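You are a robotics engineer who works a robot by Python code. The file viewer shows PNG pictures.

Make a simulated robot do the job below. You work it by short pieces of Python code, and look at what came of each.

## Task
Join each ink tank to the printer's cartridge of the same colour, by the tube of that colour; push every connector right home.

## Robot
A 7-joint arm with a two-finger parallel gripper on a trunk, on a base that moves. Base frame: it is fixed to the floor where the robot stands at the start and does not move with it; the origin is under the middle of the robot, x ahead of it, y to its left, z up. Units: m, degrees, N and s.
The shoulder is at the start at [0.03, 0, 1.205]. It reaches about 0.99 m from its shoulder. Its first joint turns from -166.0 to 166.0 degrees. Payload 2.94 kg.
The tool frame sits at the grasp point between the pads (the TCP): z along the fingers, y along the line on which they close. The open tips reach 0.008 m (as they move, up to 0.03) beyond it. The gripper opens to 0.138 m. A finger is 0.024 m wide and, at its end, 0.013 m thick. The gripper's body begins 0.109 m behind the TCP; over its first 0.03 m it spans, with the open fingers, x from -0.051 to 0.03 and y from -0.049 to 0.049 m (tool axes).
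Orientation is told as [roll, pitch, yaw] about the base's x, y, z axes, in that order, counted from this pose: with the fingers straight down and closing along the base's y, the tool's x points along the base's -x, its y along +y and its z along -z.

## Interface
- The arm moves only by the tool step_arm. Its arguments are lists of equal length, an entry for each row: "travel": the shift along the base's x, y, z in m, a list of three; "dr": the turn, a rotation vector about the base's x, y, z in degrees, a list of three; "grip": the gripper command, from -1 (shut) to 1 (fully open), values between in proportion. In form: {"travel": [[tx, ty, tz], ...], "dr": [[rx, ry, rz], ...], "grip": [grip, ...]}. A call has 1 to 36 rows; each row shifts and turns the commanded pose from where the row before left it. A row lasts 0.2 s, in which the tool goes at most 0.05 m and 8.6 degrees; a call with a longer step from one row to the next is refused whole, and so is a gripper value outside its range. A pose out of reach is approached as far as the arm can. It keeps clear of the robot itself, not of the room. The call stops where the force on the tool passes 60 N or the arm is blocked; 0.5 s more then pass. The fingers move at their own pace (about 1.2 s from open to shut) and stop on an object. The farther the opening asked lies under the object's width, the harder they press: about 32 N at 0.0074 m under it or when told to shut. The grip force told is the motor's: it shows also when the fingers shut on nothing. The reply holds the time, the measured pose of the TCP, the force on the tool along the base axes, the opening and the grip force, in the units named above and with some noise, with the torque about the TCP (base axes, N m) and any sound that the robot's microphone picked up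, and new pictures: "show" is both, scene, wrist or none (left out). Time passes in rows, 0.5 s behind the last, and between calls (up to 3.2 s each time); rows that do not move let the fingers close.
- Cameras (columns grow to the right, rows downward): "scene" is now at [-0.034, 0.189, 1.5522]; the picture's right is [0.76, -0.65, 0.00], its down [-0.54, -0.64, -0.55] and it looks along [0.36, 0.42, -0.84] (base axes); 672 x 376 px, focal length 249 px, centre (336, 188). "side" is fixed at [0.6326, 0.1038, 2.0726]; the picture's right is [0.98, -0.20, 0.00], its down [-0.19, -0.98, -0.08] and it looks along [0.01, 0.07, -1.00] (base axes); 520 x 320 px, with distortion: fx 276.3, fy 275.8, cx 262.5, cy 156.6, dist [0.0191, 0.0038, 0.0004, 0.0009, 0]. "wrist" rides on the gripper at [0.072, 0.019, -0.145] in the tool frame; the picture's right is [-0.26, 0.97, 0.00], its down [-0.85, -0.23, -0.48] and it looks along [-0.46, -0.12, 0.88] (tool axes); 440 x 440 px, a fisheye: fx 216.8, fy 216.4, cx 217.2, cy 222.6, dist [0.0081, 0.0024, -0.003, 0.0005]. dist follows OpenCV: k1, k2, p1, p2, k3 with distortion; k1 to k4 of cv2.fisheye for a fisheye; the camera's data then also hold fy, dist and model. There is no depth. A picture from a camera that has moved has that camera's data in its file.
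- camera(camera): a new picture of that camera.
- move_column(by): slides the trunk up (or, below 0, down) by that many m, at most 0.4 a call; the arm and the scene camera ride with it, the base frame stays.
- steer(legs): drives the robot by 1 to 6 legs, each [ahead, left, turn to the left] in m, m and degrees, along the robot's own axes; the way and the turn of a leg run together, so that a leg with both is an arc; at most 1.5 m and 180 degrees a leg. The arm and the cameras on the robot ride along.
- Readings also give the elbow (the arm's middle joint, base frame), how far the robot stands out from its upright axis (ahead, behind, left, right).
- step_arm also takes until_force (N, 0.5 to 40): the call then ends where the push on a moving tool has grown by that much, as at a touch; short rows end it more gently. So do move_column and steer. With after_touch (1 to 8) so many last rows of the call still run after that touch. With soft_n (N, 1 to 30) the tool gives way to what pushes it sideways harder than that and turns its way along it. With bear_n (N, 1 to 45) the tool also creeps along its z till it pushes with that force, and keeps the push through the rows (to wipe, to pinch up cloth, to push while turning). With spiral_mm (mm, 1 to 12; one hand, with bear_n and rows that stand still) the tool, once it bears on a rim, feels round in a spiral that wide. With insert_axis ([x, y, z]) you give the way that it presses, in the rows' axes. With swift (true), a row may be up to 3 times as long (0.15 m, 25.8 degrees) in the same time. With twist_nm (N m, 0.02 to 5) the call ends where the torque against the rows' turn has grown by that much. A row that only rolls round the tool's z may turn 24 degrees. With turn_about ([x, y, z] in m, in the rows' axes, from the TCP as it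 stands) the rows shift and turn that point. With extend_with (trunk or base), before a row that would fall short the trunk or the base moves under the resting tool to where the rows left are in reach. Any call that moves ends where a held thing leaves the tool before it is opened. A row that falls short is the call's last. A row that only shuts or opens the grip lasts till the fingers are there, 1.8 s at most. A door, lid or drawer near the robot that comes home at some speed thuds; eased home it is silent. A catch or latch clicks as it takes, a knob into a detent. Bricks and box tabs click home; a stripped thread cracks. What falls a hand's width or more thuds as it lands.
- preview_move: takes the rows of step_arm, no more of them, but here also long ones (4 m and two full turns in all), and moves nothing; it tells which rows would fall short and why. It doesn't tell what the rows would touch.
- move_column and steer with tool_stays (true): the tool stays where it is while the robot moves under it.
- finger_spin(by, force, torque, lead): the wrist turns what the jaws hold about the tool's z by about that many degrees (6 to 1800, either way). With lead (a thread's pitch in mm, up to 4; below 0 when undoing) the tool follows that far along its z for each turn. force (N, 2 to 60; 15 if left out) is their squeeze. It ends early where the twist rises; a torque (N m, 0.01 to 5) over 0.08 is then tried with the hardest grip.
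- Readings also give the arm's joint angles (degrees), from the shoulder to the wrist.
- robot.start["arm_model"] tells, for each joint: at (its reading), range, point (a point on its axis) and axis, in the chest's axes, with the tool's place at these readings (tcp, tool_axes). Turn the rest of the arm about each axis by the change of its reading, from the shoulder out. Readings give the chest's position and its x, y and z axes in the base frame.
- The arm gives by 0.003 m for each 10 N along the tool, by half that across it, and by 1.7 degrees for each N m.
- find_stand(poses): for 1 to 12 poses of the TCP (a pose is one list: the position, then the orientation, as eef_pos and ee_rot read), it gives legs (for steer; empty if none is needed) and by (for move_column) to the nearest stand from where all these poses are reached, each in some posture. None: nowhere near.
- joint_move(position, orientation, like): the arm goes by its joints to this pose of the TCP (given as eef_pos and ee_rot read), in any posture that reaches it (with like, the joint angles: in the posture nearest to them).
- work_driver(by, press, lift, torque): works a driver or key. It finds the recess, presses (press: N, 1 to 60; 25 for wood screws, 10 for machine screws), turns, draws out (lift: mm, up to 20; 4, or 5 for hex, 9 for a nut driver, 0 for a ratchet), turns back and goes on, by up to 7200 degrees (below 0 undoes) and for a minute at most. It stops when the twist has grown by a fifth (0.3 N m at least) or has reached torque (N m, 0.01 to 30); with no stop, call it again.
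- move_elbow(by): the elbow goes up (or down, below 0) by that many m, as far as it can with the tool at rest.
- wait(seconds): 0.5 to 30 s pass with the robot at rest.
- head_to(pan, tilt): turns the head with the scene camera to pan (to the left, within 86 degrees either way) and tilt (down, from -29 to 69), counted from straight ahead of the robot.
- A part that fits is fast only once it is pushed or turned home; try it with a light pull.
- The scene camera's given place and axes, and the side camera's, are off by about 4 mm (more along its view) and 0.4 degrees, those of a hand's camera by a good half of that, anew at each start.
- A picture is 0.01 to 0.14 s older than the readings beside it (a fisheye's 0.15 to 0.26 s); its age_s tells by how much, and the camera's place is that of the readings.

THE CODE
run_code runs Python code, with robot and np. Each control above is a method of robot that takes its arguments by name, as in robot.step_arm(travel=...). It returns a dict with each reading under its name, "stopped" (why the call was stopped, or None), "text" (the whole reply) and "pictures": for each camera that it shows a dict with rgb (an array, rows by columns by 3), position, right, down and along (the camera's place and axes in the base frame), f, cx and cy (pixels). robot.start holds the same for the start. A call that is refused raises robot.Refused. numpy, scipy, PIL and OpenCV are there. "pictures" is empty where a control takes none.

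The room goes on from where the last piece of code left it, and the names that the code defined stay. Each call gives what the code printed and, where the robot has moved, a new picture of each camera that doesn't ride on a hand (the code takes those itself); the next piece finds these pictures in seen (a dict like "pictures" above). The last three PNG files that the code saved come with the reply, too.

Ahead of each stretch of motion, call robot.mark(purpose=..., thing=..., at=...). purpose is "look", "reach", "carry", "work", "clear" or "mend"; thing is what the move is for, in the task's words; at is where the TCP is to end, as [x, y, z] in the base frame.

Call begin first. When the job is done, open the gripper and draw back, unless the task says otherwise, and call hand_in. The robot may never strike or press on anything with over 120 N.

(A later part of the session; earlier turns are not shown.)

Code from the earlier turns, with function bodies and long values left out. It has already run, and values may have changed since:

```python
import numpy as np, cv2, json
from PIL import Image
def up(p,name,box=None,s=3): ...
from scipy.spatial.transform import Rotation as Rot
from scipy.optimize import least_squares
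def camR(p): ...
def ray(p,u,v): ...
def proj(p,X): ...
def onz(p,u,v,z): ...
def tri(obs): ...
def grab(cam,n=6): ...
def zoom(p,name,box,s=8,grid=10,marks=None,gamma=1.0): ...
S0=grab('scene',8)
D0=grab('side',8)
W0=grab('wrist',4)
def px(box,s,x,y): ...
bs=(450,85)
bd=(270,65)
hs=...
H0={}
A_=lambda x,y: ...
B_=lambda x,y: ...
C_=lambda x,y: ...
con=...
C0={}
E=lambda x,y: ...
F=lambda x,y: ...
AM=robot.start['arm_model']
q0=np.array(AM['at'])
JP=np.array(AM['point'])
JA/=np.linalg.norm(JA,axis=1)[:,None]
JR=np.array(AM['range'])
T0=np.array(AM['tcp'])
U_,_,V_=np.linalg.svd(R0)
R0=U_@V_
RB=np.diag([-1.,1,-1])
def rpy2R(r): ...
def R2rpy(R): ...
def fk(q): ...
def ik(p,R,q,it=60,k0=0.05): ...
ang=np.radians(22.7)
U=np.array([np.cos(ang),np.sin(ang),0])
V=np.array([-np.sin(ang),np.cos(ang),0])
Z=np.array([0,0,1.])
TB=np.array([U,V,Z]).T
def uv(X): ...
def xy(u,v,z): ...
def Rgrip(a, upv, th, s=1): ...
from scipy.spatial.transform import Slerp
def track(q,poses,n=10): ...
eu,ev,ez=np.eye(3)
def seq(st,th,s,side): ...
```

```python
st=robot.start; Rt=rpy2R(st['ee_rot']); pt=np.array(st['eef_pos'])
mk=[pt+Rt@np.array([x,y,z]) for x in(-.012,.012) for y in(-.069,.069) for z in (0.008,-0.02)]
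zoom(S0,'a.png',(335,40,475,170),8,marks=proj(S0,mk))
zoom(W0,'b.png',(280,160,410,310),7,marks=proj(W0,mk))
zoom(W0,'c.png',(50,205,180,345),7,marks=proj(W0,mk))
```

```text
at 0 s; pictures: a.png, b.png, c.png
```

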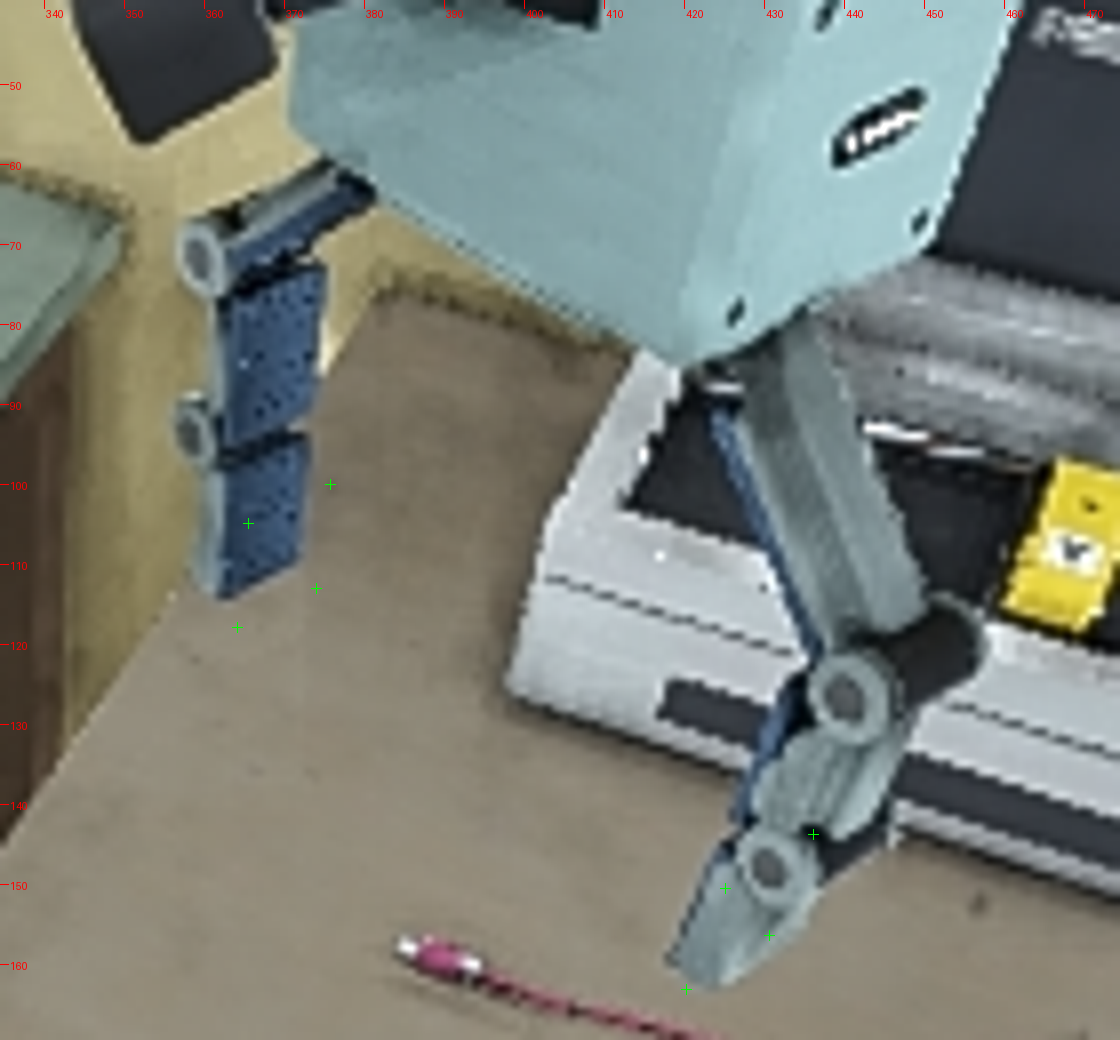

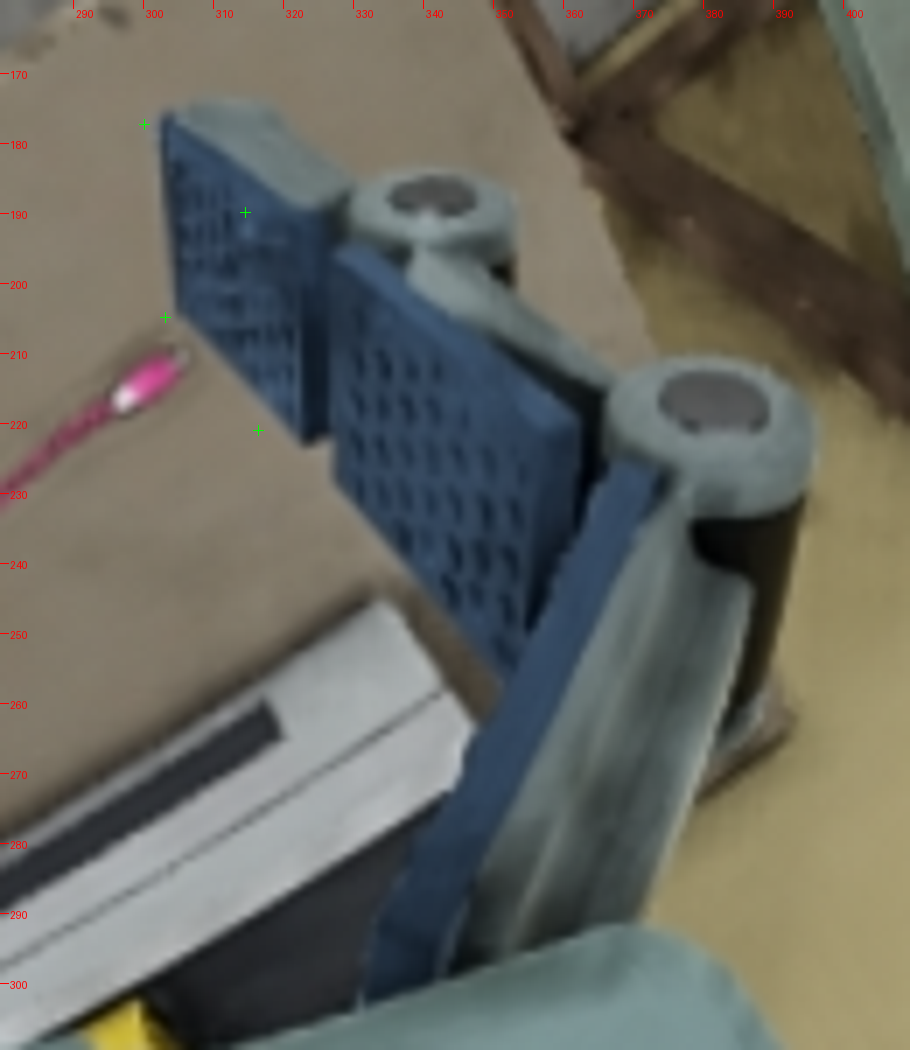

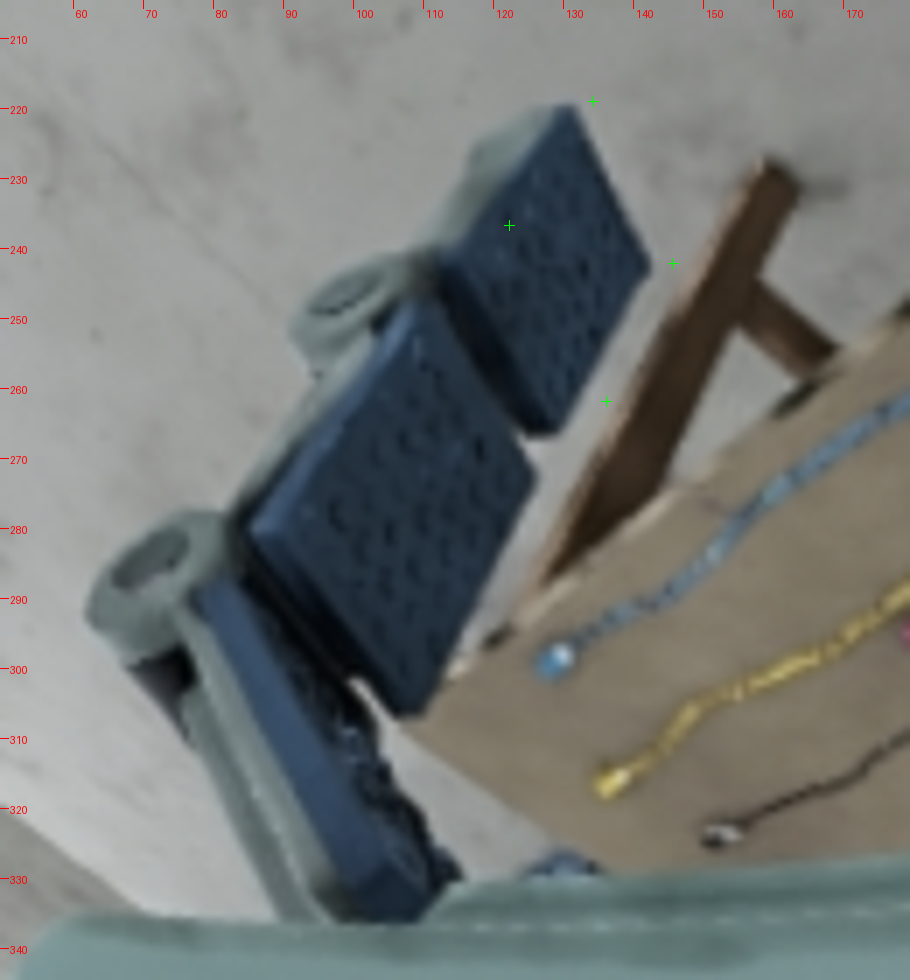

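```python
for su,sz,th in ((0.2,1.205,45),(0.16,1.205,45),(0.16,1.08,45),(0.2,1.08,45),(0.16,1.0,45),(0.16,1.08,30),(0.2,1.08,55)):
    o=track(q0,seq(np.array([su,-0.14,sz]),th,1,0),n=6)
    print(su,sz,th,'travel',sum(x[4] for x in o),'minsv',min(x[3] for x in o),'err',max(x[2] for x in o),'j6',[x[1][5] for x in o],'j4',[x[1][3] for x in o])
```

```text
0.2 1.205 45 travel 1391 minsv 0.021 err 0.0973 j6 [31.0, -9.0, 48.0, 2.0, 42.0, -5.0, 22.0, -1.0, -21.0, -25.0, -46.0, 5.0, -7.0, 5.0, -71.0, -10.0] j4 [84.0, 101.0, 92.0, 88.0, 104.0, 97.0, 95.0, 91.0, 123.0, 100.0, 128.0, 93.0, 100.0, 94.0, 109.0, 84.0]
0.16 1.205 45 travel 1194 minsv 0.018 err 0.0001 j6 [37.0, -4.0, 52.0, 7.0, 46.0, -0.0, 29.0, 4.0, 1.0, -3.0, 21.0, 2.0, 25.0, 3.0, 45.0, 10.0] j4 [74.0, 92.0, 82.0, 77.0, 95.0, 88.0, 87.0, 80.0, 116.0, 90.0, 121.0, 83.0, 92.0, 84.0, 101.0, 73.0]
0.16 1.08 45 travel 1345 minsv 0.059 err 0.0 j6 [42.0, 10.0, 61.0, 20.0, 56.0, 13.0, 38.0, 18.0, 30.0, 11.0, 44.0, 16.0, 35.0, 16.0, 55.0, 23.0] j4 [81.0, 90.0, 89.0, 74.0, 102.0, 86.0, 93.0, 78.0, 123.0, 88.0, 128.0, 80.0, 98.0, 82.0, 107.0, 70.0]
0.2 1.08 45 travel 1420 minsv 0.053 err 0.0 j6 [37.0, 6.0, 59.0, 16.0, 54.0, 9.0, 35.0, 13.0, 29.0, 7.0, 43.0, 12.0, 32.0, 12.0, 53.0, 19.0] j4 [91.0, 100.0, 98.0, 85.0, 110.0, 95.0, 102.0, 88.0, 130.0, 98.0, 135.0, 91.0, 106.0, 92.0, 115.0, 81.0]
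0.16 1.0 45 travel 1397 minsv 0.075 err 0.0 j6 [47.0, 20.0, 66.0, 31.0, 63.0, 24.0, 44.0, 28.0, 38.0, 22.0, 52.0, 26.0, 41.0, 26.0, 62.0, 34.0] j4 [81.0, 85.0, 89.0, 68.0, 102.0, 81.0, 93.0, 72.0, 124.0, 83.0, 128.0, 75.0, 99.0, 77.0, 107.0, 64.0]
0.16 1.08 30 travel 1704 minsv 0.028 err 0.0001 j6 [44.0, -21.0, 64.0, -5.0, 50.0, -13.0, 49.0, -9.0, 35.0, -16.0, 43.0, -11.0, 45.0, -9.0, 51.0, -2.0] j4 [74.0, 103.0, 91.0, 89.0, 104.0, 99.0, 87.0, 92.0, 119.0, 101.0, 128.0, 95.0, 92.0, 95.0, 109.0, 85.0]
0.2 1.08 55 travel 1353 minsv 0.058 err 0.0 j6 [41.0, 24.0, 61.0, 34.0, 60.0, 27.0, 35.0, 31.0, 32.0, 25.0, 48.0, 30.0, 32.0, 29.0, 58.0, 36.0] j4 [92.0, 89.0, 96.0, 72.0, 107.0, 84.0, 103.0, 76.0, 131.0, 87.0, 133.0, 78.0, 108.0, 81.0, 112.0, 68.0]
at 0 s; pictures: none, as the robot has not moved
```

```python
tg=xy(0.18,-0.14,0)[:2]-np.array([0.001,-0.002]); ph=np.radians(23.0)
M=np.sin(ph)/ph*np.eye(2)+(1-np.cos(ph))/ph*np.array([[0,-1],[1,0]])
leg=np.linalg.solve(M,tg); print(tg,leg)
robot.mark(purpose='reach',thing='black tube',at=xy(0.426,0.22,1.10).round(3).tolist())
r=robot.steer(legs=[[float(leg[0]),float(leg[1]),23.0]]); print(r['text'])
if not r['stopped']:
    r=robot.move_column(by=-0.15); print(r['text'])
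    robot.mark(purpose='look',thing='tubes, tanks and cartridges',at=r['eef_pos'])
    r=robot.head_to(pan=-15,tilt=42); print(r['text'])
```

```text
[ 0.2190837  -0.05769224] [ 0.20455422 -0.10088835]
clock: 1.6
eef_pos: [0.3068, 0.3701, 1.2483]
ee_rot: [-2.6, 1.0, 18.7]
contact_force: [1.0, -0.4, 0.2]
wrist_torque: [-0.01, 0.06, -0.01]
opening: 0.138
grasp_force: 0.0
joint angles: [-54.0, 7.9, 5.8, 93.7, -1.1, 81.3, 64.6]
elbow: [0.2635, 0.0363, 1.5588]
trunk travel left (down, up): [-0.425, 0.029]
robot x, y, heading: [0.2239, -0.0598, 23.4]
stands out: [0.303, 0.283, 0.456, 0.283]
chest position: [0.2221, -0.0567, 1.2048]
chest axes: [[0.9184, 0.3957, -0.0016], [-0.3957, 0.9184, 0.0004], [0.0016, 0.0003, 1.0]]
head pan, tilt: [49.5, 56.7]
clock: 4.0
eef_pos: [0.3046, 0.3698, 1.1002]
ee_rot: [-2.6, 0.9, 18.7]
contact_force: [0.3, -0.2, -0.2]
wrist_torque: [-0.02, 0.0, 0.0]
opening: 0.138
grasp_force: 0.1
joint angles: [-53.7, 7.8, 6.2, 93.8, -1.2, 81.0, 64.7]
elbow: [0.2632, 0.0358, 1.4087]
trunk travel left (down, up): [-0.275, 0.179]
robot x, y, heading: [0.2237, -0.0597, 23.4]
stands out: [0.301, 0.283, 0.456, 0.283]
chest position: [0.2197, -0.0585, 1.0548]
chest axes: [[0.9185, 0.3955, 0.0], [-0.3955, 0.9185, 0.0], [0.0, 0.0, 1.0]]
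head pan, tilt: [49.5, 56.7]
clock: 6.4
eef_pos: [0.3046, 0.3696, 1.0997]
ee_rot: [-2.6, 0.9, 18.7]
contact_force: [1.1, 0.1, -0.4]
wrist_torque: [-0.03, 0.02, 0.0]
opening: 0.138
grasp_force: 0.1
joint angles: [-53.7, 7.9, 6.2, 93.9, -1.2, 81.0, 64.7]
elbow: [0.2632, 0.0358, 1.4087]
trunk travel left (down, up): [-0.275, 0.179]
robot x, y, heading: [0.2237, -0.0597, 23.4]
stands out: [0.301, 0.283, 0.456, 0.283]
chest position: [0.2197, -0.0585, 1.0548]
chest axes: [[0.9185, 0.3955, 0.0], [-0.3955, 0.9185, 0.0], [0.0, 0.0, 1.0]]
head pan, tilt: [-15.0, 41.9]
at 6 s; pictures: scene, side
```

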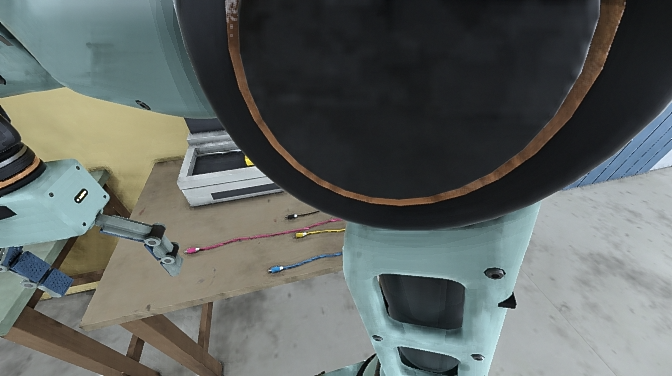

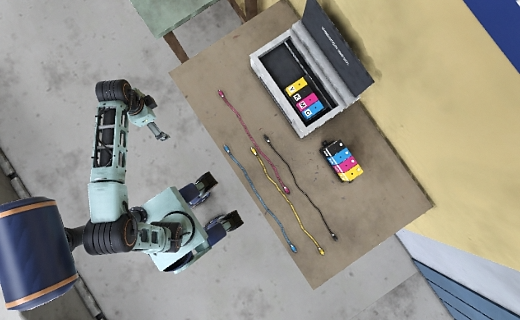

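```python
from scipy.interpolate import CubicSpline, PchipInterpolator
def gcmd(w): return float(np.clip(2*w/0.138-1,-1,1))
ST={'g':1.0}
def state(n=1):
    rs=[robot.camera(camera='side') for _ in range(n)]
    return np.mean([r['eef_pos'] for r in rs],0), Rot.from_matrix([rpy2R(r['ee_rot']) for r in rs]).mean().as_matrix()
def plan(wps,p0=None,R0_=None,vmax=0.045,wmax=7.5,g1=None,nmin=1,ease=True,gspan=(0,0.7)):
    """wps: list of (pos,R); smooth path through them -> rows"""
    if p0 is None: p0,R0_=state(3)
    P=np.array([p0]+[w[0] for w in wps]); Rs=[R0_]+[w[1] for w in wps]
    seg=[max(np.linalg.norm(P[i+1]-P[i])/vmax,np.degrees(Rot.from_matrix(Rs[i+1]@Rs[i].T).magnitude())/wmax,1e-3) for i in range(len(P)-1)]
    t=np.r_[0,np.cumsum(seg)]
    rv=np.array([Rot.from_matrix(R@Rs[0].T).as_rotvec() for R in Rs])
    if len(P)>2: fp=PchipInterpolator(t,uv(P)); fr=PchipInterpolator(t,rv)
    else:
        fp=lambda s:uv(P[0])+np.outer(np.atleast_1d(s)/t[-1],uv(P[1]-P[0])); fr=lambda s:np.outer(np.atleast_1d(s)/t[-1],rv[1])
    ss=np.linspace(0,t[-1],400); PP=fp(ss)@TB.T; RR=Rot.from_rotvec(fr(ss))
    c=np.r_[0,np.cumsum(np.maximum(np.linalg.norm(np.diff(PP,axis=0),axis=1)/vmax,np.degrees((RR[1:]*RR[:-1].inv()).magnitude())/wmax)+1e-9)]
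    n=max(nmin,int(np.ceil(c[-1]+(2 if ease else 0))))
    w=np.ones(n)
    if ease and n>=5: w[0]=w[-1]=1/3; w[1]=w[-2]=2/3
    elif ease and n>=3: w[0]=w[-1]=.5
    while (w/w.sum()*c[-1]).max()>1.05: w=np.insert(w,len(w)//2,1)
    n=len(w); s=np.interp(np.r_[0,np.cumsum(w)/w.sum()]*c[-1],c,ss)
    PP=fp(s)@TB.T; RR=Rot.from_rotvec(fr(s))
    g0=ST['g']; g1=g0 if g1 is None else g1
    f=np.clip((np.arange(1,n+1)/n-gspan[0])/(gspan[1]-gspan[0]),0,1)
    return dict(travel=np.diff(PP,axis=0).round(5).tolist(),dr=np.degrees((RR[1:]*RR[:-1].inv()).as_rotvec()).round(4).tolist(),grip=(g0+(g1-g0)*f).round(4).tolist())
def brief(r):
    print('t',r['clock'],'uvz',uv(r['eef_pos']).round(4),'rot',r['ee_rot'],'F',uv(r['contact_force']).round(1),'T',uv(r['wrist_torque']).round(2),'open',r['opening'],'gf',r['grasp_force'],'q',r['joint angles'],'stopped',r['stopped'])
    known=('clock','eef_pos','ee_rot','contact_force','wrist_torque','opening','grasp_force','joint angles','elbow','trunk travel','robot x','stands out','chest ','head pan')
    for l in r['text'].split('\n'):
        if not l.startswith(known): print('   >',l)
def run(rows,**kw):
    n=len(rows['grip'])
    for i in range(0,n,36):
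        r=robot.step_arm(**{k:v[i:i+36] for k,v in rows.items()},**kw); ST['g']=rows['grip'][min(n,i+36)-1]
        if r['stopped']: break
    brief(r); return r
def grab(cam,n=6):
    rs=[robot.camera(camera=cam) for _ in range(n+1)][1:]; ps=[r['pictures'][cam] for r in rs]
    p=dict(ps[-1]); p['rgb']=np.clip(np.mean([q['rgb'].astype(float) for q in ps],0)+.5,0,255).astype(np.uint8)
    for k in ('position','right','down','along'): p[k]=np.mean([q[k] for q in ps],0)
    p['tp']=np.mean([r['eef_pos'] for r in rs],0); p['tR']=Rot.from_matrix([rpy2R(r['ee_rot']) for r in rs]).mean().as_matrix()
    p['open']=np.mean([r['opening'] for r in rs]); p['F']=np.mean([r['contact_force'] for r in rs],0); p['sd']=np.std([r['eef_pos'] for r in rs],0)
    return p
Rk=Rgrip(-V,Z,45); ck=C0['KR'][1]
pre=ck-(0.027+0.12)*Rk[:,2]
rows=plan([(pre,Rk)],g1=gcmd(0.036)); print(len(rows['grip']),uv(pre))
print(robot.preview_move(**rows)['text'])
```

```text
Traceback (most recent call last):
  File "code9", line 50, in <module>
    rows=plan([(pre,Rk)],g1=gcmd(0.036)); print(len(rows['grip']),uv(pre))
  File "code9", line 10, in plan
    if p0 is None: p0,R0_=state(3)
                          ~~~~~^^^
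  File "code9", line 7, in state
    return np.mean([r['eef_pos'] for r in rs],0), Rot.from_matrix([rpy2R(r['ee_rot']) for r in rs]).mean().as_matrix()
                    ~^^^^^^^^^^^
KeyError: 'eef_pos'
at 6 s; pictures: none, as the robot has not moved
```

```python
rc=robot.camera(camera='wrist'); print(rc.keys(), rc['text'])
for i in range(4):
    p=robot.camera(camera='wrist')['pictures']['wrist']; print(p['position'],p['along'],p['age_s'])
print([m for m in dir(robot) if not m.startswith('_')])
w=robot.start['pictures']['wrist']; Rs_=R0; ps_=np.array(robot.start['eef_pos'])
print(Rs_.T@(w['position']-ps_), (Rs_.T@camR(w)).round(4))
Rs_=rpy2R(r['ee_rot']); print(Rs_.T@(p['position']-r['eef_pos']), (Rs_.T@camR(p)).round(4))
```

```text
dict_keys(['stopped', 'text', 'taken', 'pictures']) taken
[0.2315 0.3734 1.2465] [ 0.475  -0.0136 -0.8799] 0.191
[0.2315 0.3734 1.2465] [ 0.475  -0.0136 -0.8799] 0.191
[0.2315 0.3734 1.2465] [ 0.475  -0.0136 -0.8799] 0.191
[0.2315 0.3734 1.2465] [ 0.475  -0.0136 -0.8799] 0.191
['Refused', 'start']
[ 0.07072381  0.01909895 -0.14574177] [[-2.621e-01 -8.487e-01 -4.592e-01]
 [ 9.650e-01 -2.301e-01 -1.254e-01]
 [ 8.000e-04 -4.761e-01  8.794e-01]]
[ 0.07032018  0.02039838 -0.14678988] [[-0.2635 -0.8484 -0.4593]
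 [ 0.9647 -0.2316 -0.1254]
 [ 0.     -0.4761  0.8794]]
at 6 s; pictures: none, as the robot has not moved
```

```python
def orth(M):
    a,_,b=np.linalg.svd(M); return a@b
Rm=orth(np.array([[-0.2628,-0.8485,-0.4592],[0.9648,-0.2309,-0.1254],[0.0004,-0.4761,0.8794]])); pm=np.array([0.0712,0.0195,-0.1456])
def toolof(p):
    R=orth(camR(p))@Rm.T; return np.array(p['position'])-R@pm,R
def state(n=1): return toolof(robot.camera(camera='wrist')['pictures']['wrist'])
def grab(cam,n=6):
    ps=[robot.camera(camera=cam)['pictures'][cam] for _ in range(n)]
    p=dict(ps[-1]); p['rgb']=np.clip(np.mean([q['rgb'].astype(float) for q in ps],0)+.5,0,255).astype(np.uint8)
    if cam=='wrist': p['tp'],p['tR']=toolof(p)
    return p
pre=ck-(0.027+0.12)*Rk[:,2]
rows=plan([(pre,Rk)],g1=gcmd(0.036)); print(len(rows['grip']),uv(pre))
print(robot.preview_move(**rows)['text'])
```

```text
19 [ 0.73972435 -0.44160895  0.92466087]
every row is in reach
at 6 s; pictures: scene, side
```

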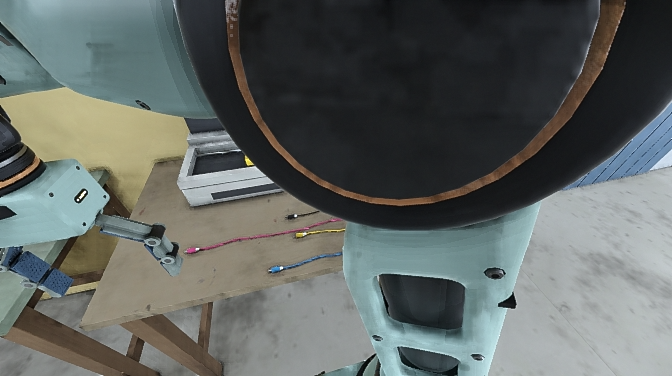

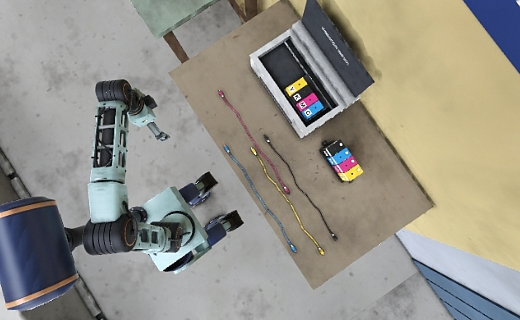

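```python
robot.mark(purpose='reach',thing='black tube, tank-end connector',at=(ck-0.025*Rk[:,2]).round(4).tolist())
r=run(rows)
W1=grab('wrist'); print(uv(W1['tp']),W1['tp']-r['eef_pos'],R2rpy(W1['tR']))
up(W1,'a.png',None,2.5)
c=proj(W1,ck); zoom(W1,'b.png',(c[0]-50,c[1]-40,c[0]+50,c[1]+100),9,marks=proj(W1,C0['KR']))
```

```text
t 10.6 uvz [ 0.7376 -0.4426  0.9221] rot [-0.1, 44.8, 112.7] F [ 0.1 -0.1 -0.5] T [-0.03 -0.01 -0.01] open 0.0363 gf 0.1 q [0.6, 39.5, -17.1, 92.1, -46.1, 48.8, -71.2] stopped None
   > joints allow a turn about the tool's z of: [320.0, -110.0]
[ 0.7378345  -0.44361316  0.92299169] [ 0.00057342 -0.00081524  0.00089169] [-4.49305618e-02  4.48705978e+01  1.12579437e+02]
at 11 s; pictures: scene, side, a.png, b.png
```

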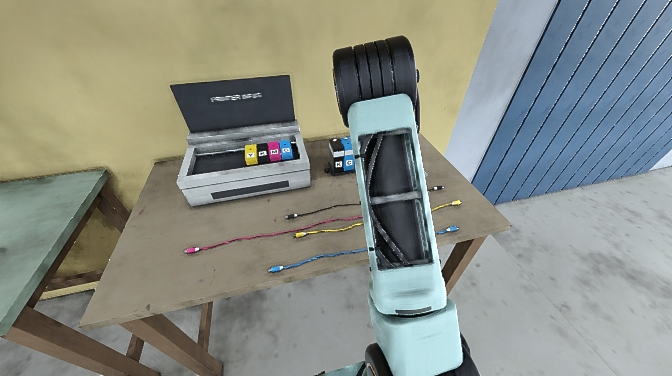

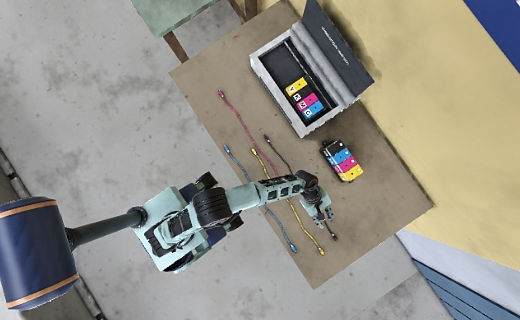

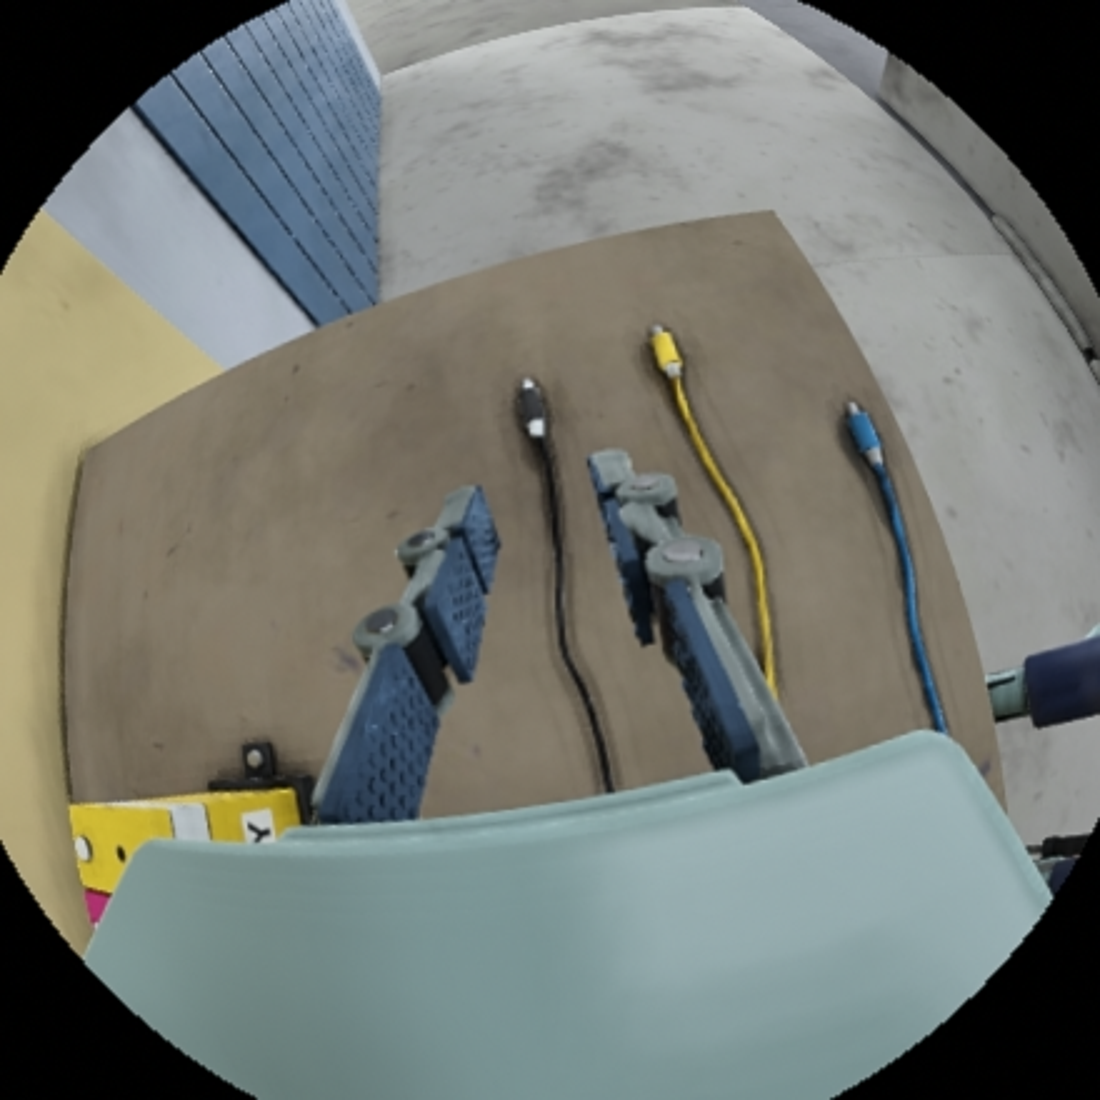

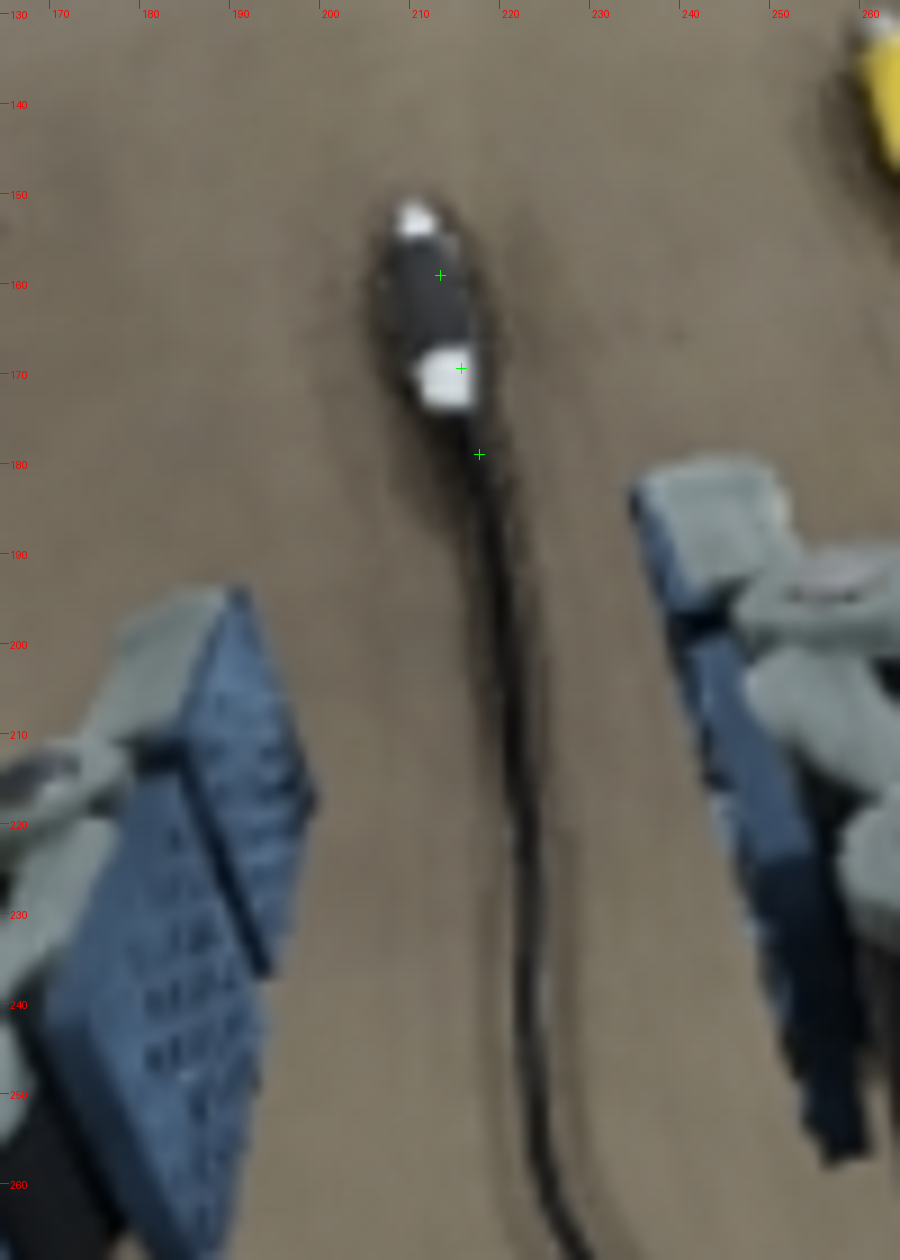

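```python
S1=grab('scene',8); D1=grab('side',6)
W1=grab('wrist',12)
ims=[zoom(W1,None,b,14,grid=5,gamma=0.8) for b in ((196,143,228,183),(250,122,282,162),(330,154,362,194))]
def side_by_side(ims,name):
    im=Image.new('RGB',(sum(i.width for i in ims),max(i.height for i in ims))); x=0
    for i in ims: im.paste(i,(x,0)); x+=i.width
    im.save(name)
side_by_side(ims,'a.png')
zoom(S1,'b.png',(170,130,370,280),7)
side_by_side([zoom(S1,None,(425,175,470,240),12,grid=5),zoom(W1,None,(20,290,130,375),7)],'c.png')
```

```text
at 11 s; pictures: a.png, b.png, c.png
```

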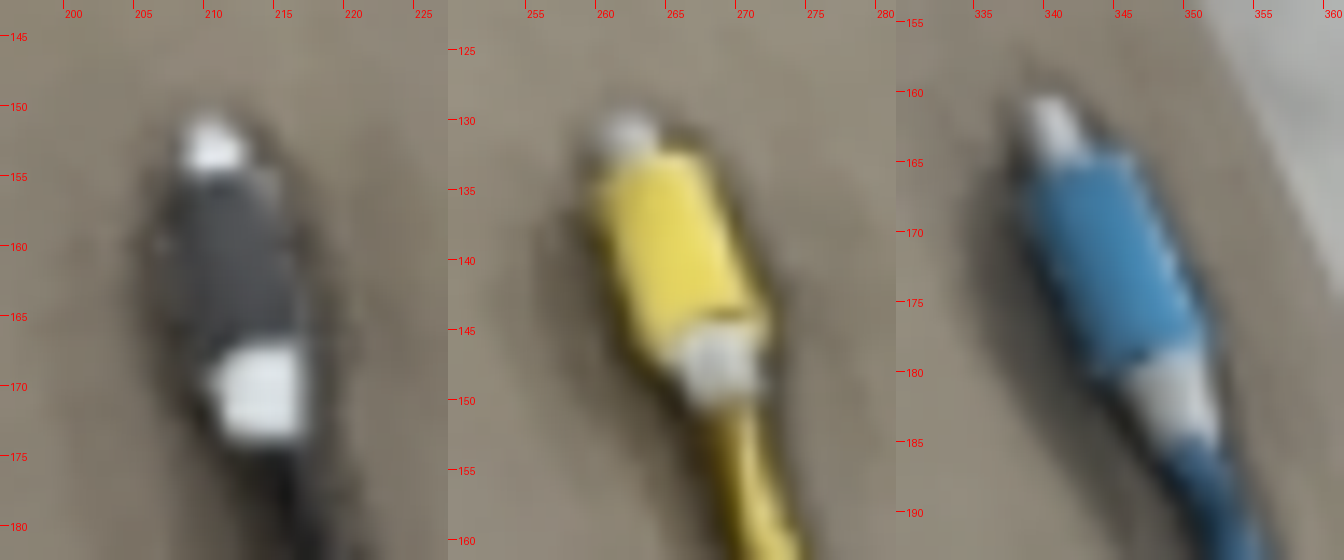

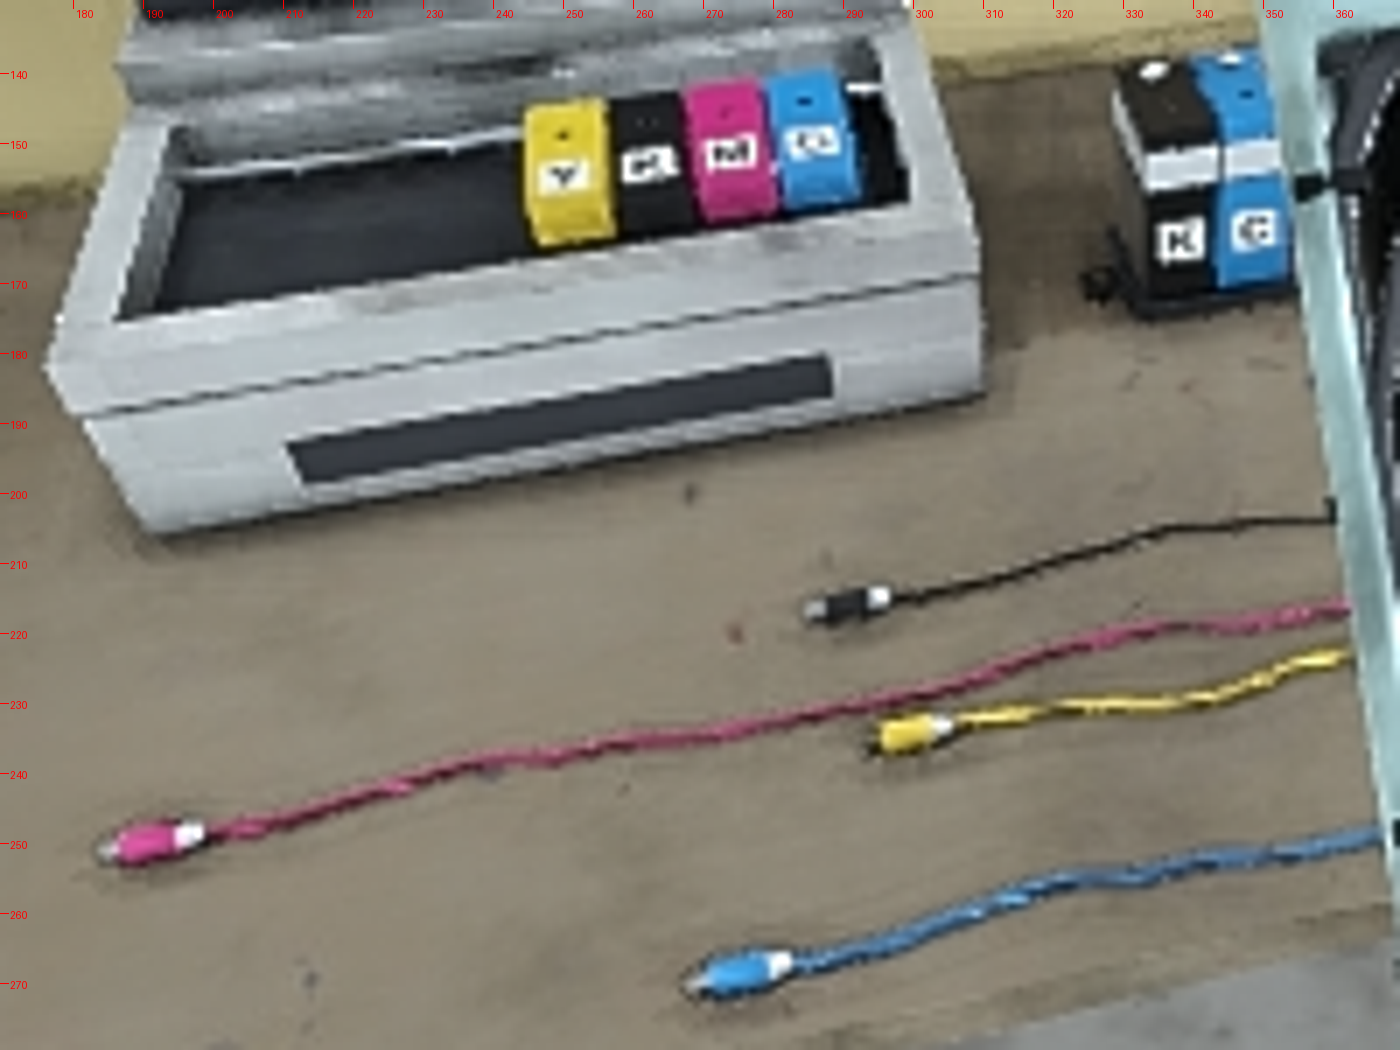

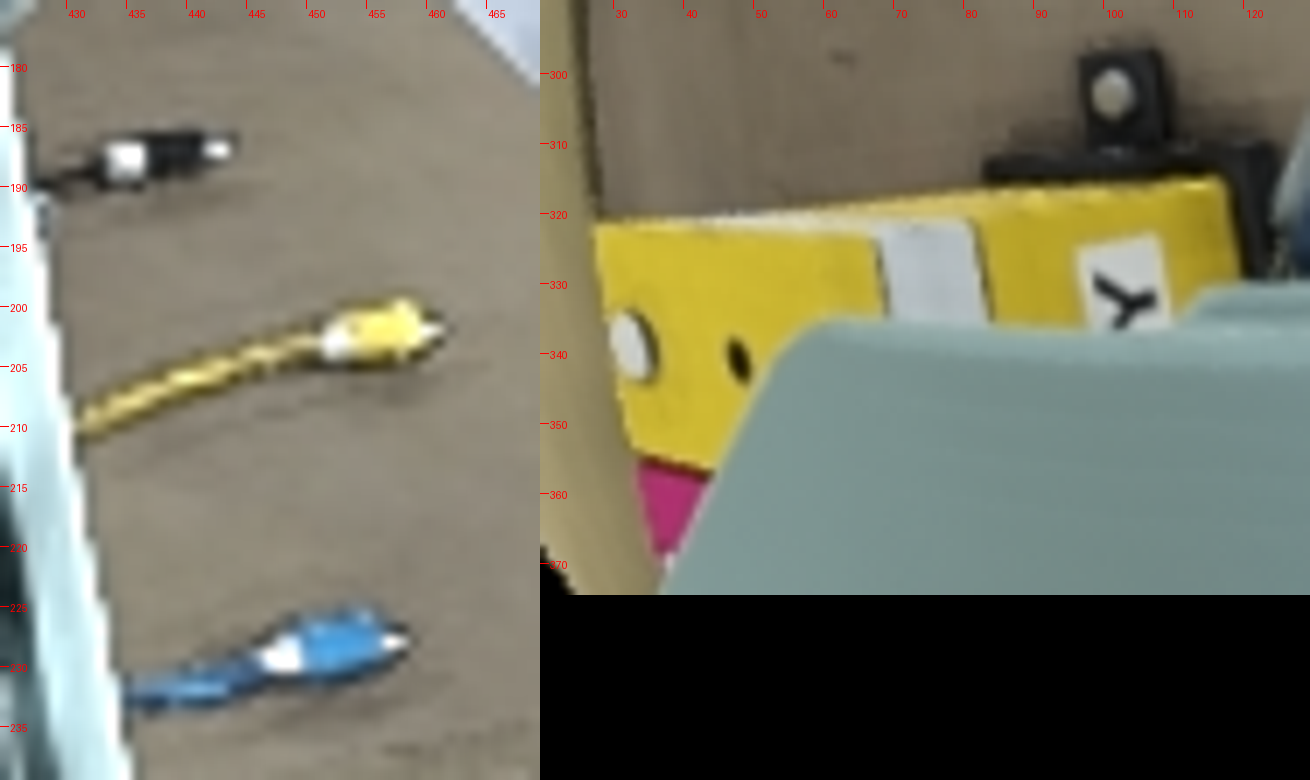

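```python
zoom(W0,'a.png',(110,195,320,335),6)
VIEW={'S0':('scene',S0),'D0':('side',D0),'S1':('scene',S1),'W0':('wrist',W0),'W1':('wrist',W1)}
OBS={k:{} for k in VIEW}
for k,(a,b) in hs.items(): OBS['S0'][k]=px(bs,8,*a); OBS['D0'][k]=px(bd,9,*b)
del OBS['S0']['cK']
for k,(a,b) in con.items(): OBS['S0'][k]=a[1]; OBS['D0'][k]=b[1]
G=lambda x,y:px((170,130),7,x,y)
OBS['S1'].update(cY=G(563,135),cK=G(643,123),cM=G(726,111),cC=G(805,101),tC=G(1247,94),ML=G(146,843),KL=G(846,604),YL=G(907,733),CL=G(738,972),cavFL=G(117,321),cavFR=G(909,201),s1=G(690,492),s2=G(736,632))
G=lambda x,y:px((425,175),12,x,y)
OBS['S1'].update(KR=G(172,154),YR=G(385,333),CR=G(340,648))
OBS['S0'].update(cavFL=E(293,412),cavFR=E(691,533),s1=A_(575,56),s2=A_(568,189)); OBS['D0'].update(cavFL=F(394,233),cavFR=px(bd,9,328,556),s1=C_(496,244),s2=C_(389,344))
OBS['W1'].update(KR=(212.2,162.0),YR=(266.1,140.3),CR=(344.7,172.0),tY=px((20,290),7,739-540,362))
names=['tblFR','tblBR','tblFL']
zs=[]
for p,c in ((W1,(310,84)),(W1,(33,180)),(D0,F(614,1160)),(D0,F(1096,826)),(D0,F(37,291)),(S1,(511,226)),(S1,(80,326)),(W0,(330,130))):
    zs.append(zoom(p,None,(c[0]-12,c[1]-12,c[0]+12,c[1]+12),12,grid=5))
def sheet(ims,name,nc=4):
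    w=max(i.width for i in ims); h=max(i.height for i in ims)
    im=Image.new('RGB',(w*min(nc,len(ims)),h*((len(ims)+nc-1)//nc)))
    for j,i in enumerate(ims): im.paste(i,(w*(j%nc),h*(j//nc)))
    im.save(name)
sheet(zs,'b.png')
```

```text
at 11 s; pictures: a.png, b.png
```

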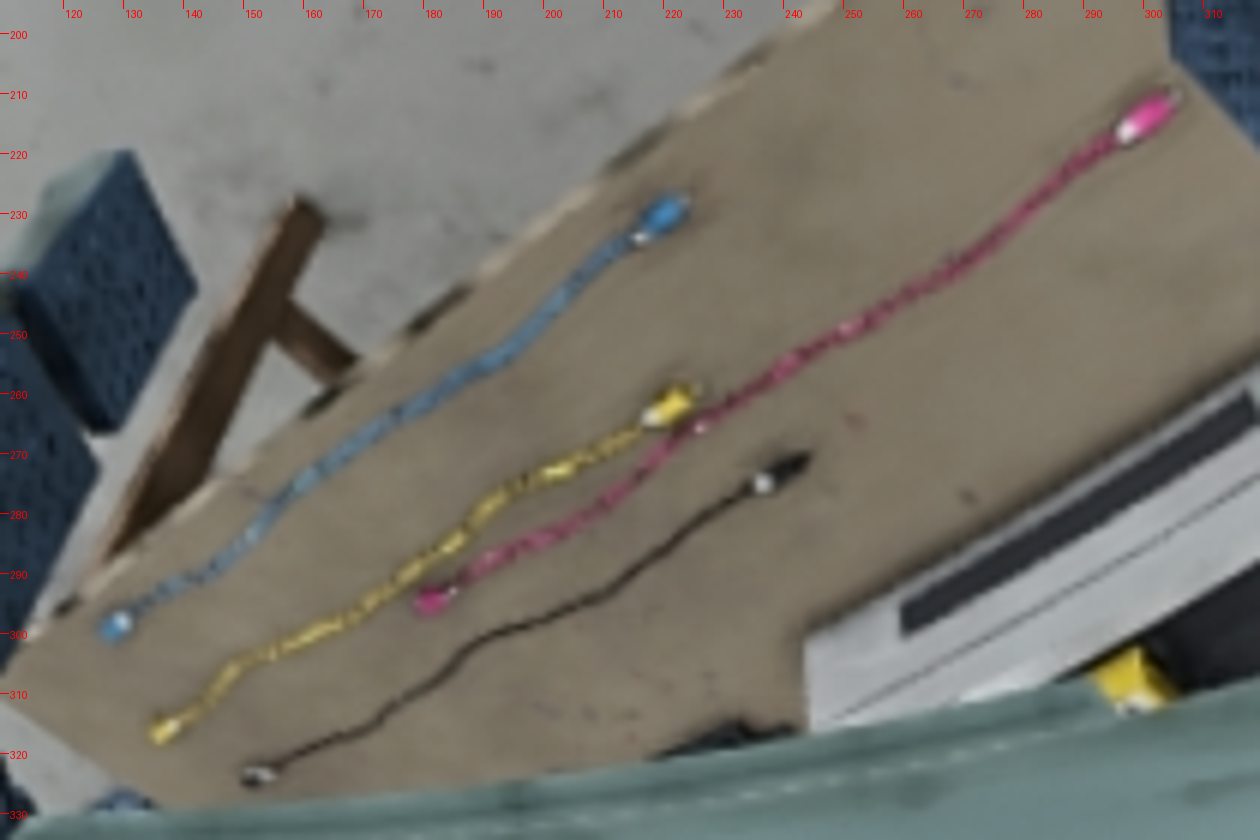

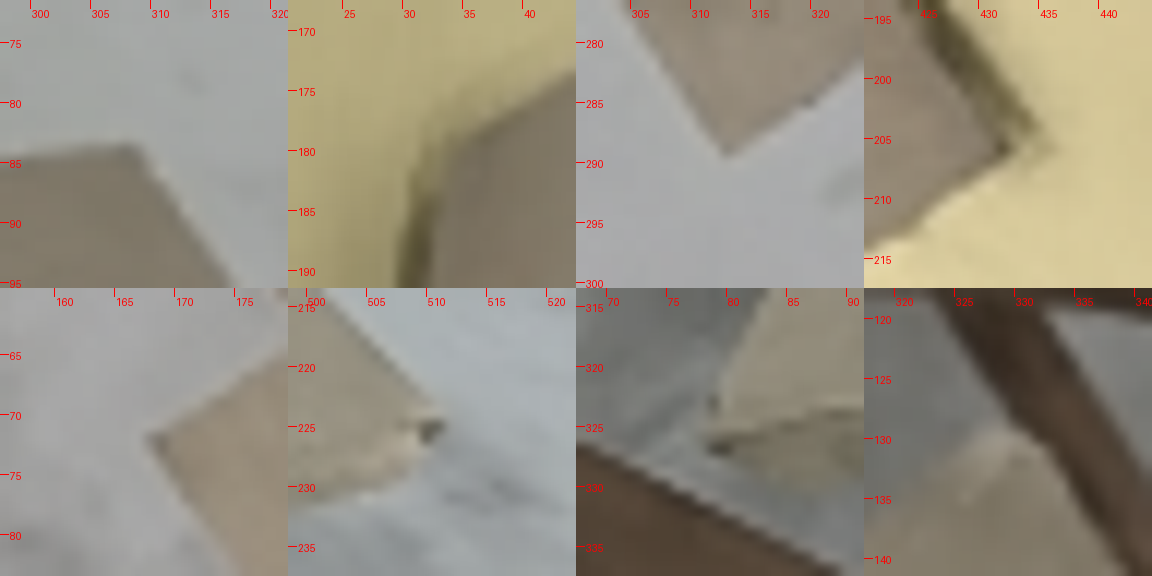

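```python
G=lambda x,y:px((110,195),6,x,y)
OBS['W0'].update(ML=G(1151,112),CL=G(664,214),YL=G(672,405),KL=G(788,469),MR=G(431,602),s1=G(967,495),s2=G(852,419),tblFL=(329.7,128.8))
OBS['W1'].update(tblFR=(308.7,83.3),tblBR=(33.6,180.0))
OBS['D0'].update(tblFR=(313.1,289.8),tblBR=(432.8,206.2),tblFL=(167.5,71.9))
OBS['S1'].update(tblFR=(511.5,224.8),tblFL=(78.6,326.0))
CAL={c:np.zeros(6) for c in ('scene','side','wrist')}
def fix(p,cam,e=None,ev_=None):
    e=CAL[cam] if e is None else e
    if ev_ is not None: e=e+ev_
    R=orth(camR(p)); q=dict(p); q['position']=p['position']+R@e[:3]; R=R@Rot.from_rotvec(e[3:]).as_matrix()
    q['right'],q['down'],q['along']=R.T; return q
SIG={'scene':np.r_[.004,.004,.007,[np.radians(.4)]*3],'side':np.r_[.004,.004,.008,[np.radians(.4)]*3],'wrist':np.r_[.0022,.0022,.004,[np.radians(.22)]*3]}
PT={}
def bundle(extra=None,verbose=True):
    views=list(VIEW); cams=list(CAL)
    cnt={}
    for v in views:
        for k in OBS[v]: cnt[k]=cnt.get(k,0)+1
    names=[k for k in cnt if cnt[k]>=2]
    X0=np.array([tri([(fix(VIEW[v][1],VIEW[v][0]),*OBS[v][k]) for v in views if k in OBS[v]])[0] for k in names])
    idx={k:i for i,k in enumerate(names)}
    def unpack(x): return {c:x[6*i:6*i+6] for i,c in enumerate(cams)},x[18:18+6*len(views)].reshape(-1,6),x[18+6*len(views):].reshape(-1,3)
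    def res(x,rep=False):
        cal,ve,X=unpack(x); out=[cal[c]/SIG[c] for c in cams]
        for j,v in enumerate(views):
            sv=np.r_[[.0005]*3,[np.radians(.06)]*3]*(3 if v in('S0','W0') else 1)
            out.append(ve[j]/sv)
            ks=[k for k in OBS[v] if k in idx]
            if not ks: continue
            e=np.atleast_2d(proj(fix(VIEW[v][1],VIEW[v][0],cal[VIEW[v][0]],ve[j]),X[[idx[k] for k in ks]]))-np.array([OBS[v][k] for k in ks])
            if rep: print(v,' '.join('%s(%.1f,%.1f)'%(k,*a) for k,a in zip(ks,e)))
            out.append(e.ravel()/0.35)
        P={k:X[idx[k]] for k in names}
        for grp in (['cY','cK','cM','cC'],['tK','tC','tM','tY'],['ML','KL','YL','CL','MR','KR','YR','CR'],['tblFR','tblBR','tblFL','s1','s2']):
            z=np.array([P[k][2] for k in grp]); out.append((z-z.mean())/0.0004)
        for grp in (['cY','cK','cM','cC'],['tK','tC','tM','tY']):
            g=np.array([P[k] for k in grp]); out.append(np.diff(g,2,axis=0).ravel()/0.0002)
        if extra: out.append(extra(cal,P))
        return np.concatenate(out)
    x0=np.r_[np.concatenate([CAL[c] for c in cams]),np.zeros(6*len(views)),X0.ravel()]
    s=least_squares(res,x0,loss='soft_l1',f_scale=1.5,x_scale=0.003)
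    cal,ve,X=unpack(s.x); CAL.update(cal); PT.update({k:X[idx[k]] for k in names})
    cov=np.linalg.inv(s.jac.T@s.jac); sd=np.sqrt(np.diag(cov)); sX=sd[18+6*len(views):].reshape(-1,3)
    if verbose:
        res(s.x,True)
        for i,c in enumerate(cams): print(c,(cal[c][:3]*1e3).round(1),np.degrees(cal[c][3:]).round(2),'sd',(sd[6*i:6*i+3]*1e3).round(1))
        for k in names: print(k,uv(PT[k]).round(4),(sX[idx[k]]*1e3).round(1))
bundle()
```

```text
S0 cY(-0.1,-0.3) cM(0.2,-0.0) cC(0.1,0.1) tK(0.0,0.1) tC(0.0,0.1) tM(-0.0,-0.1) tY(0.2,0.1) ML(0.1,0.1) KL(-0.1,-0.2) YL(-0.2,-0.1) CL(0.1,-0.1) MR(0.0,0.1) KR(-0.0,0.0) YR(-0.0,-0.0) CR(-0.1,-0.1) cavFL(-0.2,0.2) cavFR(-0.4,-0.2) s1(0.4,0.1) s2(0.1,0.3)
D0 cY(-0.1,-0.1) cK(0.2,0.6) cM(-0.0,0.0) cC(0.1,-0.1) tK(-0.0,-0.1) tC(0.0,-0.1) tM(0.1,-0.0) tY(0.2,0.0) ML(-0.1,-0.2) KL(-0.0,0.0) YL(0.3,0.6) CL(0.1,-0.1) MR(0.1,-0.0) KR(0.1,0.1) YR(-0.3,-0.1) CR(-0.1,0.0) cavFL(-0.7,-0.5) cavFR(-0.1,0.0) s1(-0.0,-0.1) s2(-0.1,-0.1) tblFR(-0.2,-0.1) tblBR(0.0,0.1) tblFL(0.2,0.6)
S1 cY(-0.0,-0.0) cK(0.2,0.1) cM(-0.2,0.2) cC(-0.3,0.1) tC(-0.1,0.0) ML(0.1,-0.3) KL(-0.2,-0.1) YL(-0.1,0.0) CL(-0.3,0.1) cavFL(0.7,-0.4) cavFR(0.6,-0.1) s1(-0.0,0.3) s2(0.1,-0.0) KR(0.1,-0.1) YR(-0.2,0.3) CR(-0.0,-0.0) tblFR(0.3,-0.3) tblFL(-0.1,0.4)
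W0 ML(-0.1,-0.5) CL(-0.4,0.1) YL(0.0,-0.2) KL(-0.4,0.0) MR(0.1,-0.1) s1(0.2,-0.0) s2(0.2,0.1) tblFL(0.4,0.7)
W1 KR(0.0,0.1) YR(-0.1,-0.2) CR(0.0,-0.1) tY(0.1,0.1) tblFR(-0.0,0.2) tblBR(-0.0,0.1)
scene [ 2.4 -0.1 -5.3] [-0.53  0.04 -0.02] sd [2.3 2.8 3.1]
side [-1.   2.1 -2.9] [-0.4   0.31 -0.12] sd [3.5 3.5 3.9]
wrist [2.  1.2 2.3] [ 0.01  0.05 -0.05] sd [1.8 1.7 3.4]
cY [0.9681 0.082  0.9367] [2.6 2.  3.7]
cM [0.9687 0.002  0.9368] [2.4 1.8 3.7]
cC [ 0.969  -0.038   0.9368] [2.5 1.8 3.7]
tK [ 0.9398 -0.2257  0.923 ] [2.4 1.8 3.5]
tC [ 0.9401 -0.2678  0.923 ] [2.3 1.7 3.5]
tM [ 0.9404 -0.3099  0.923 ] [2.3 1.7 3.5]
tY [ 0.9408 -0.3521  0.923 ] [2.4 1.8 3.5]
ML [0.6801 0.2779 0.8079] [2.3 2.1 3.5]
KL [ 0.7387 -0.0166  0.8078] [2.1 1.7 3.5]
YL [ 0.6569 -0.0339  0.808 ] [2.  1.7 3.5]
CL [0.5595 0.0466 0.8078] [1.9 1.7 3.5]
MR [ 0.6811 -0.2712  0.8079] [2.1 1.8 3.5]
KR [ 0.7417 -0.5645  0.8079] [2.2 2.2 3.5]
YR [ 0.6564 -0.5802  0.8079] [2.1 2.3 3.5]
CR [ 0.5599 -0.5024  0.8079] [1.9 2.2 3.5]
cavFL [0.8913 0.2808 0.9193] [3.8 3.  4.7]
cavFR [ 0.8953 -0.0824  0.9179] [2.7 1.9 3.9]
s1 [0.837  0.0506 0.8013] [2.5 1.8 3.6]
s2 [0.7396 0.0345 0.8013] [2.2 1.7 3.6]
cK [0.9684 0.042  0.9367] [2.4 1.9 3.7]
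tblFR [ 0.5312 -0.7     0.8013] [2.3 2.9 3.5]
tblBR [ 1.1921 -0.6991  0.8013] [4.  2.7 3.6]
tblFL [0.5274 0.4967 0.8013] [2.5 2.8 3.6]
at 11 s; pictures: none, as the robot has not moved
```

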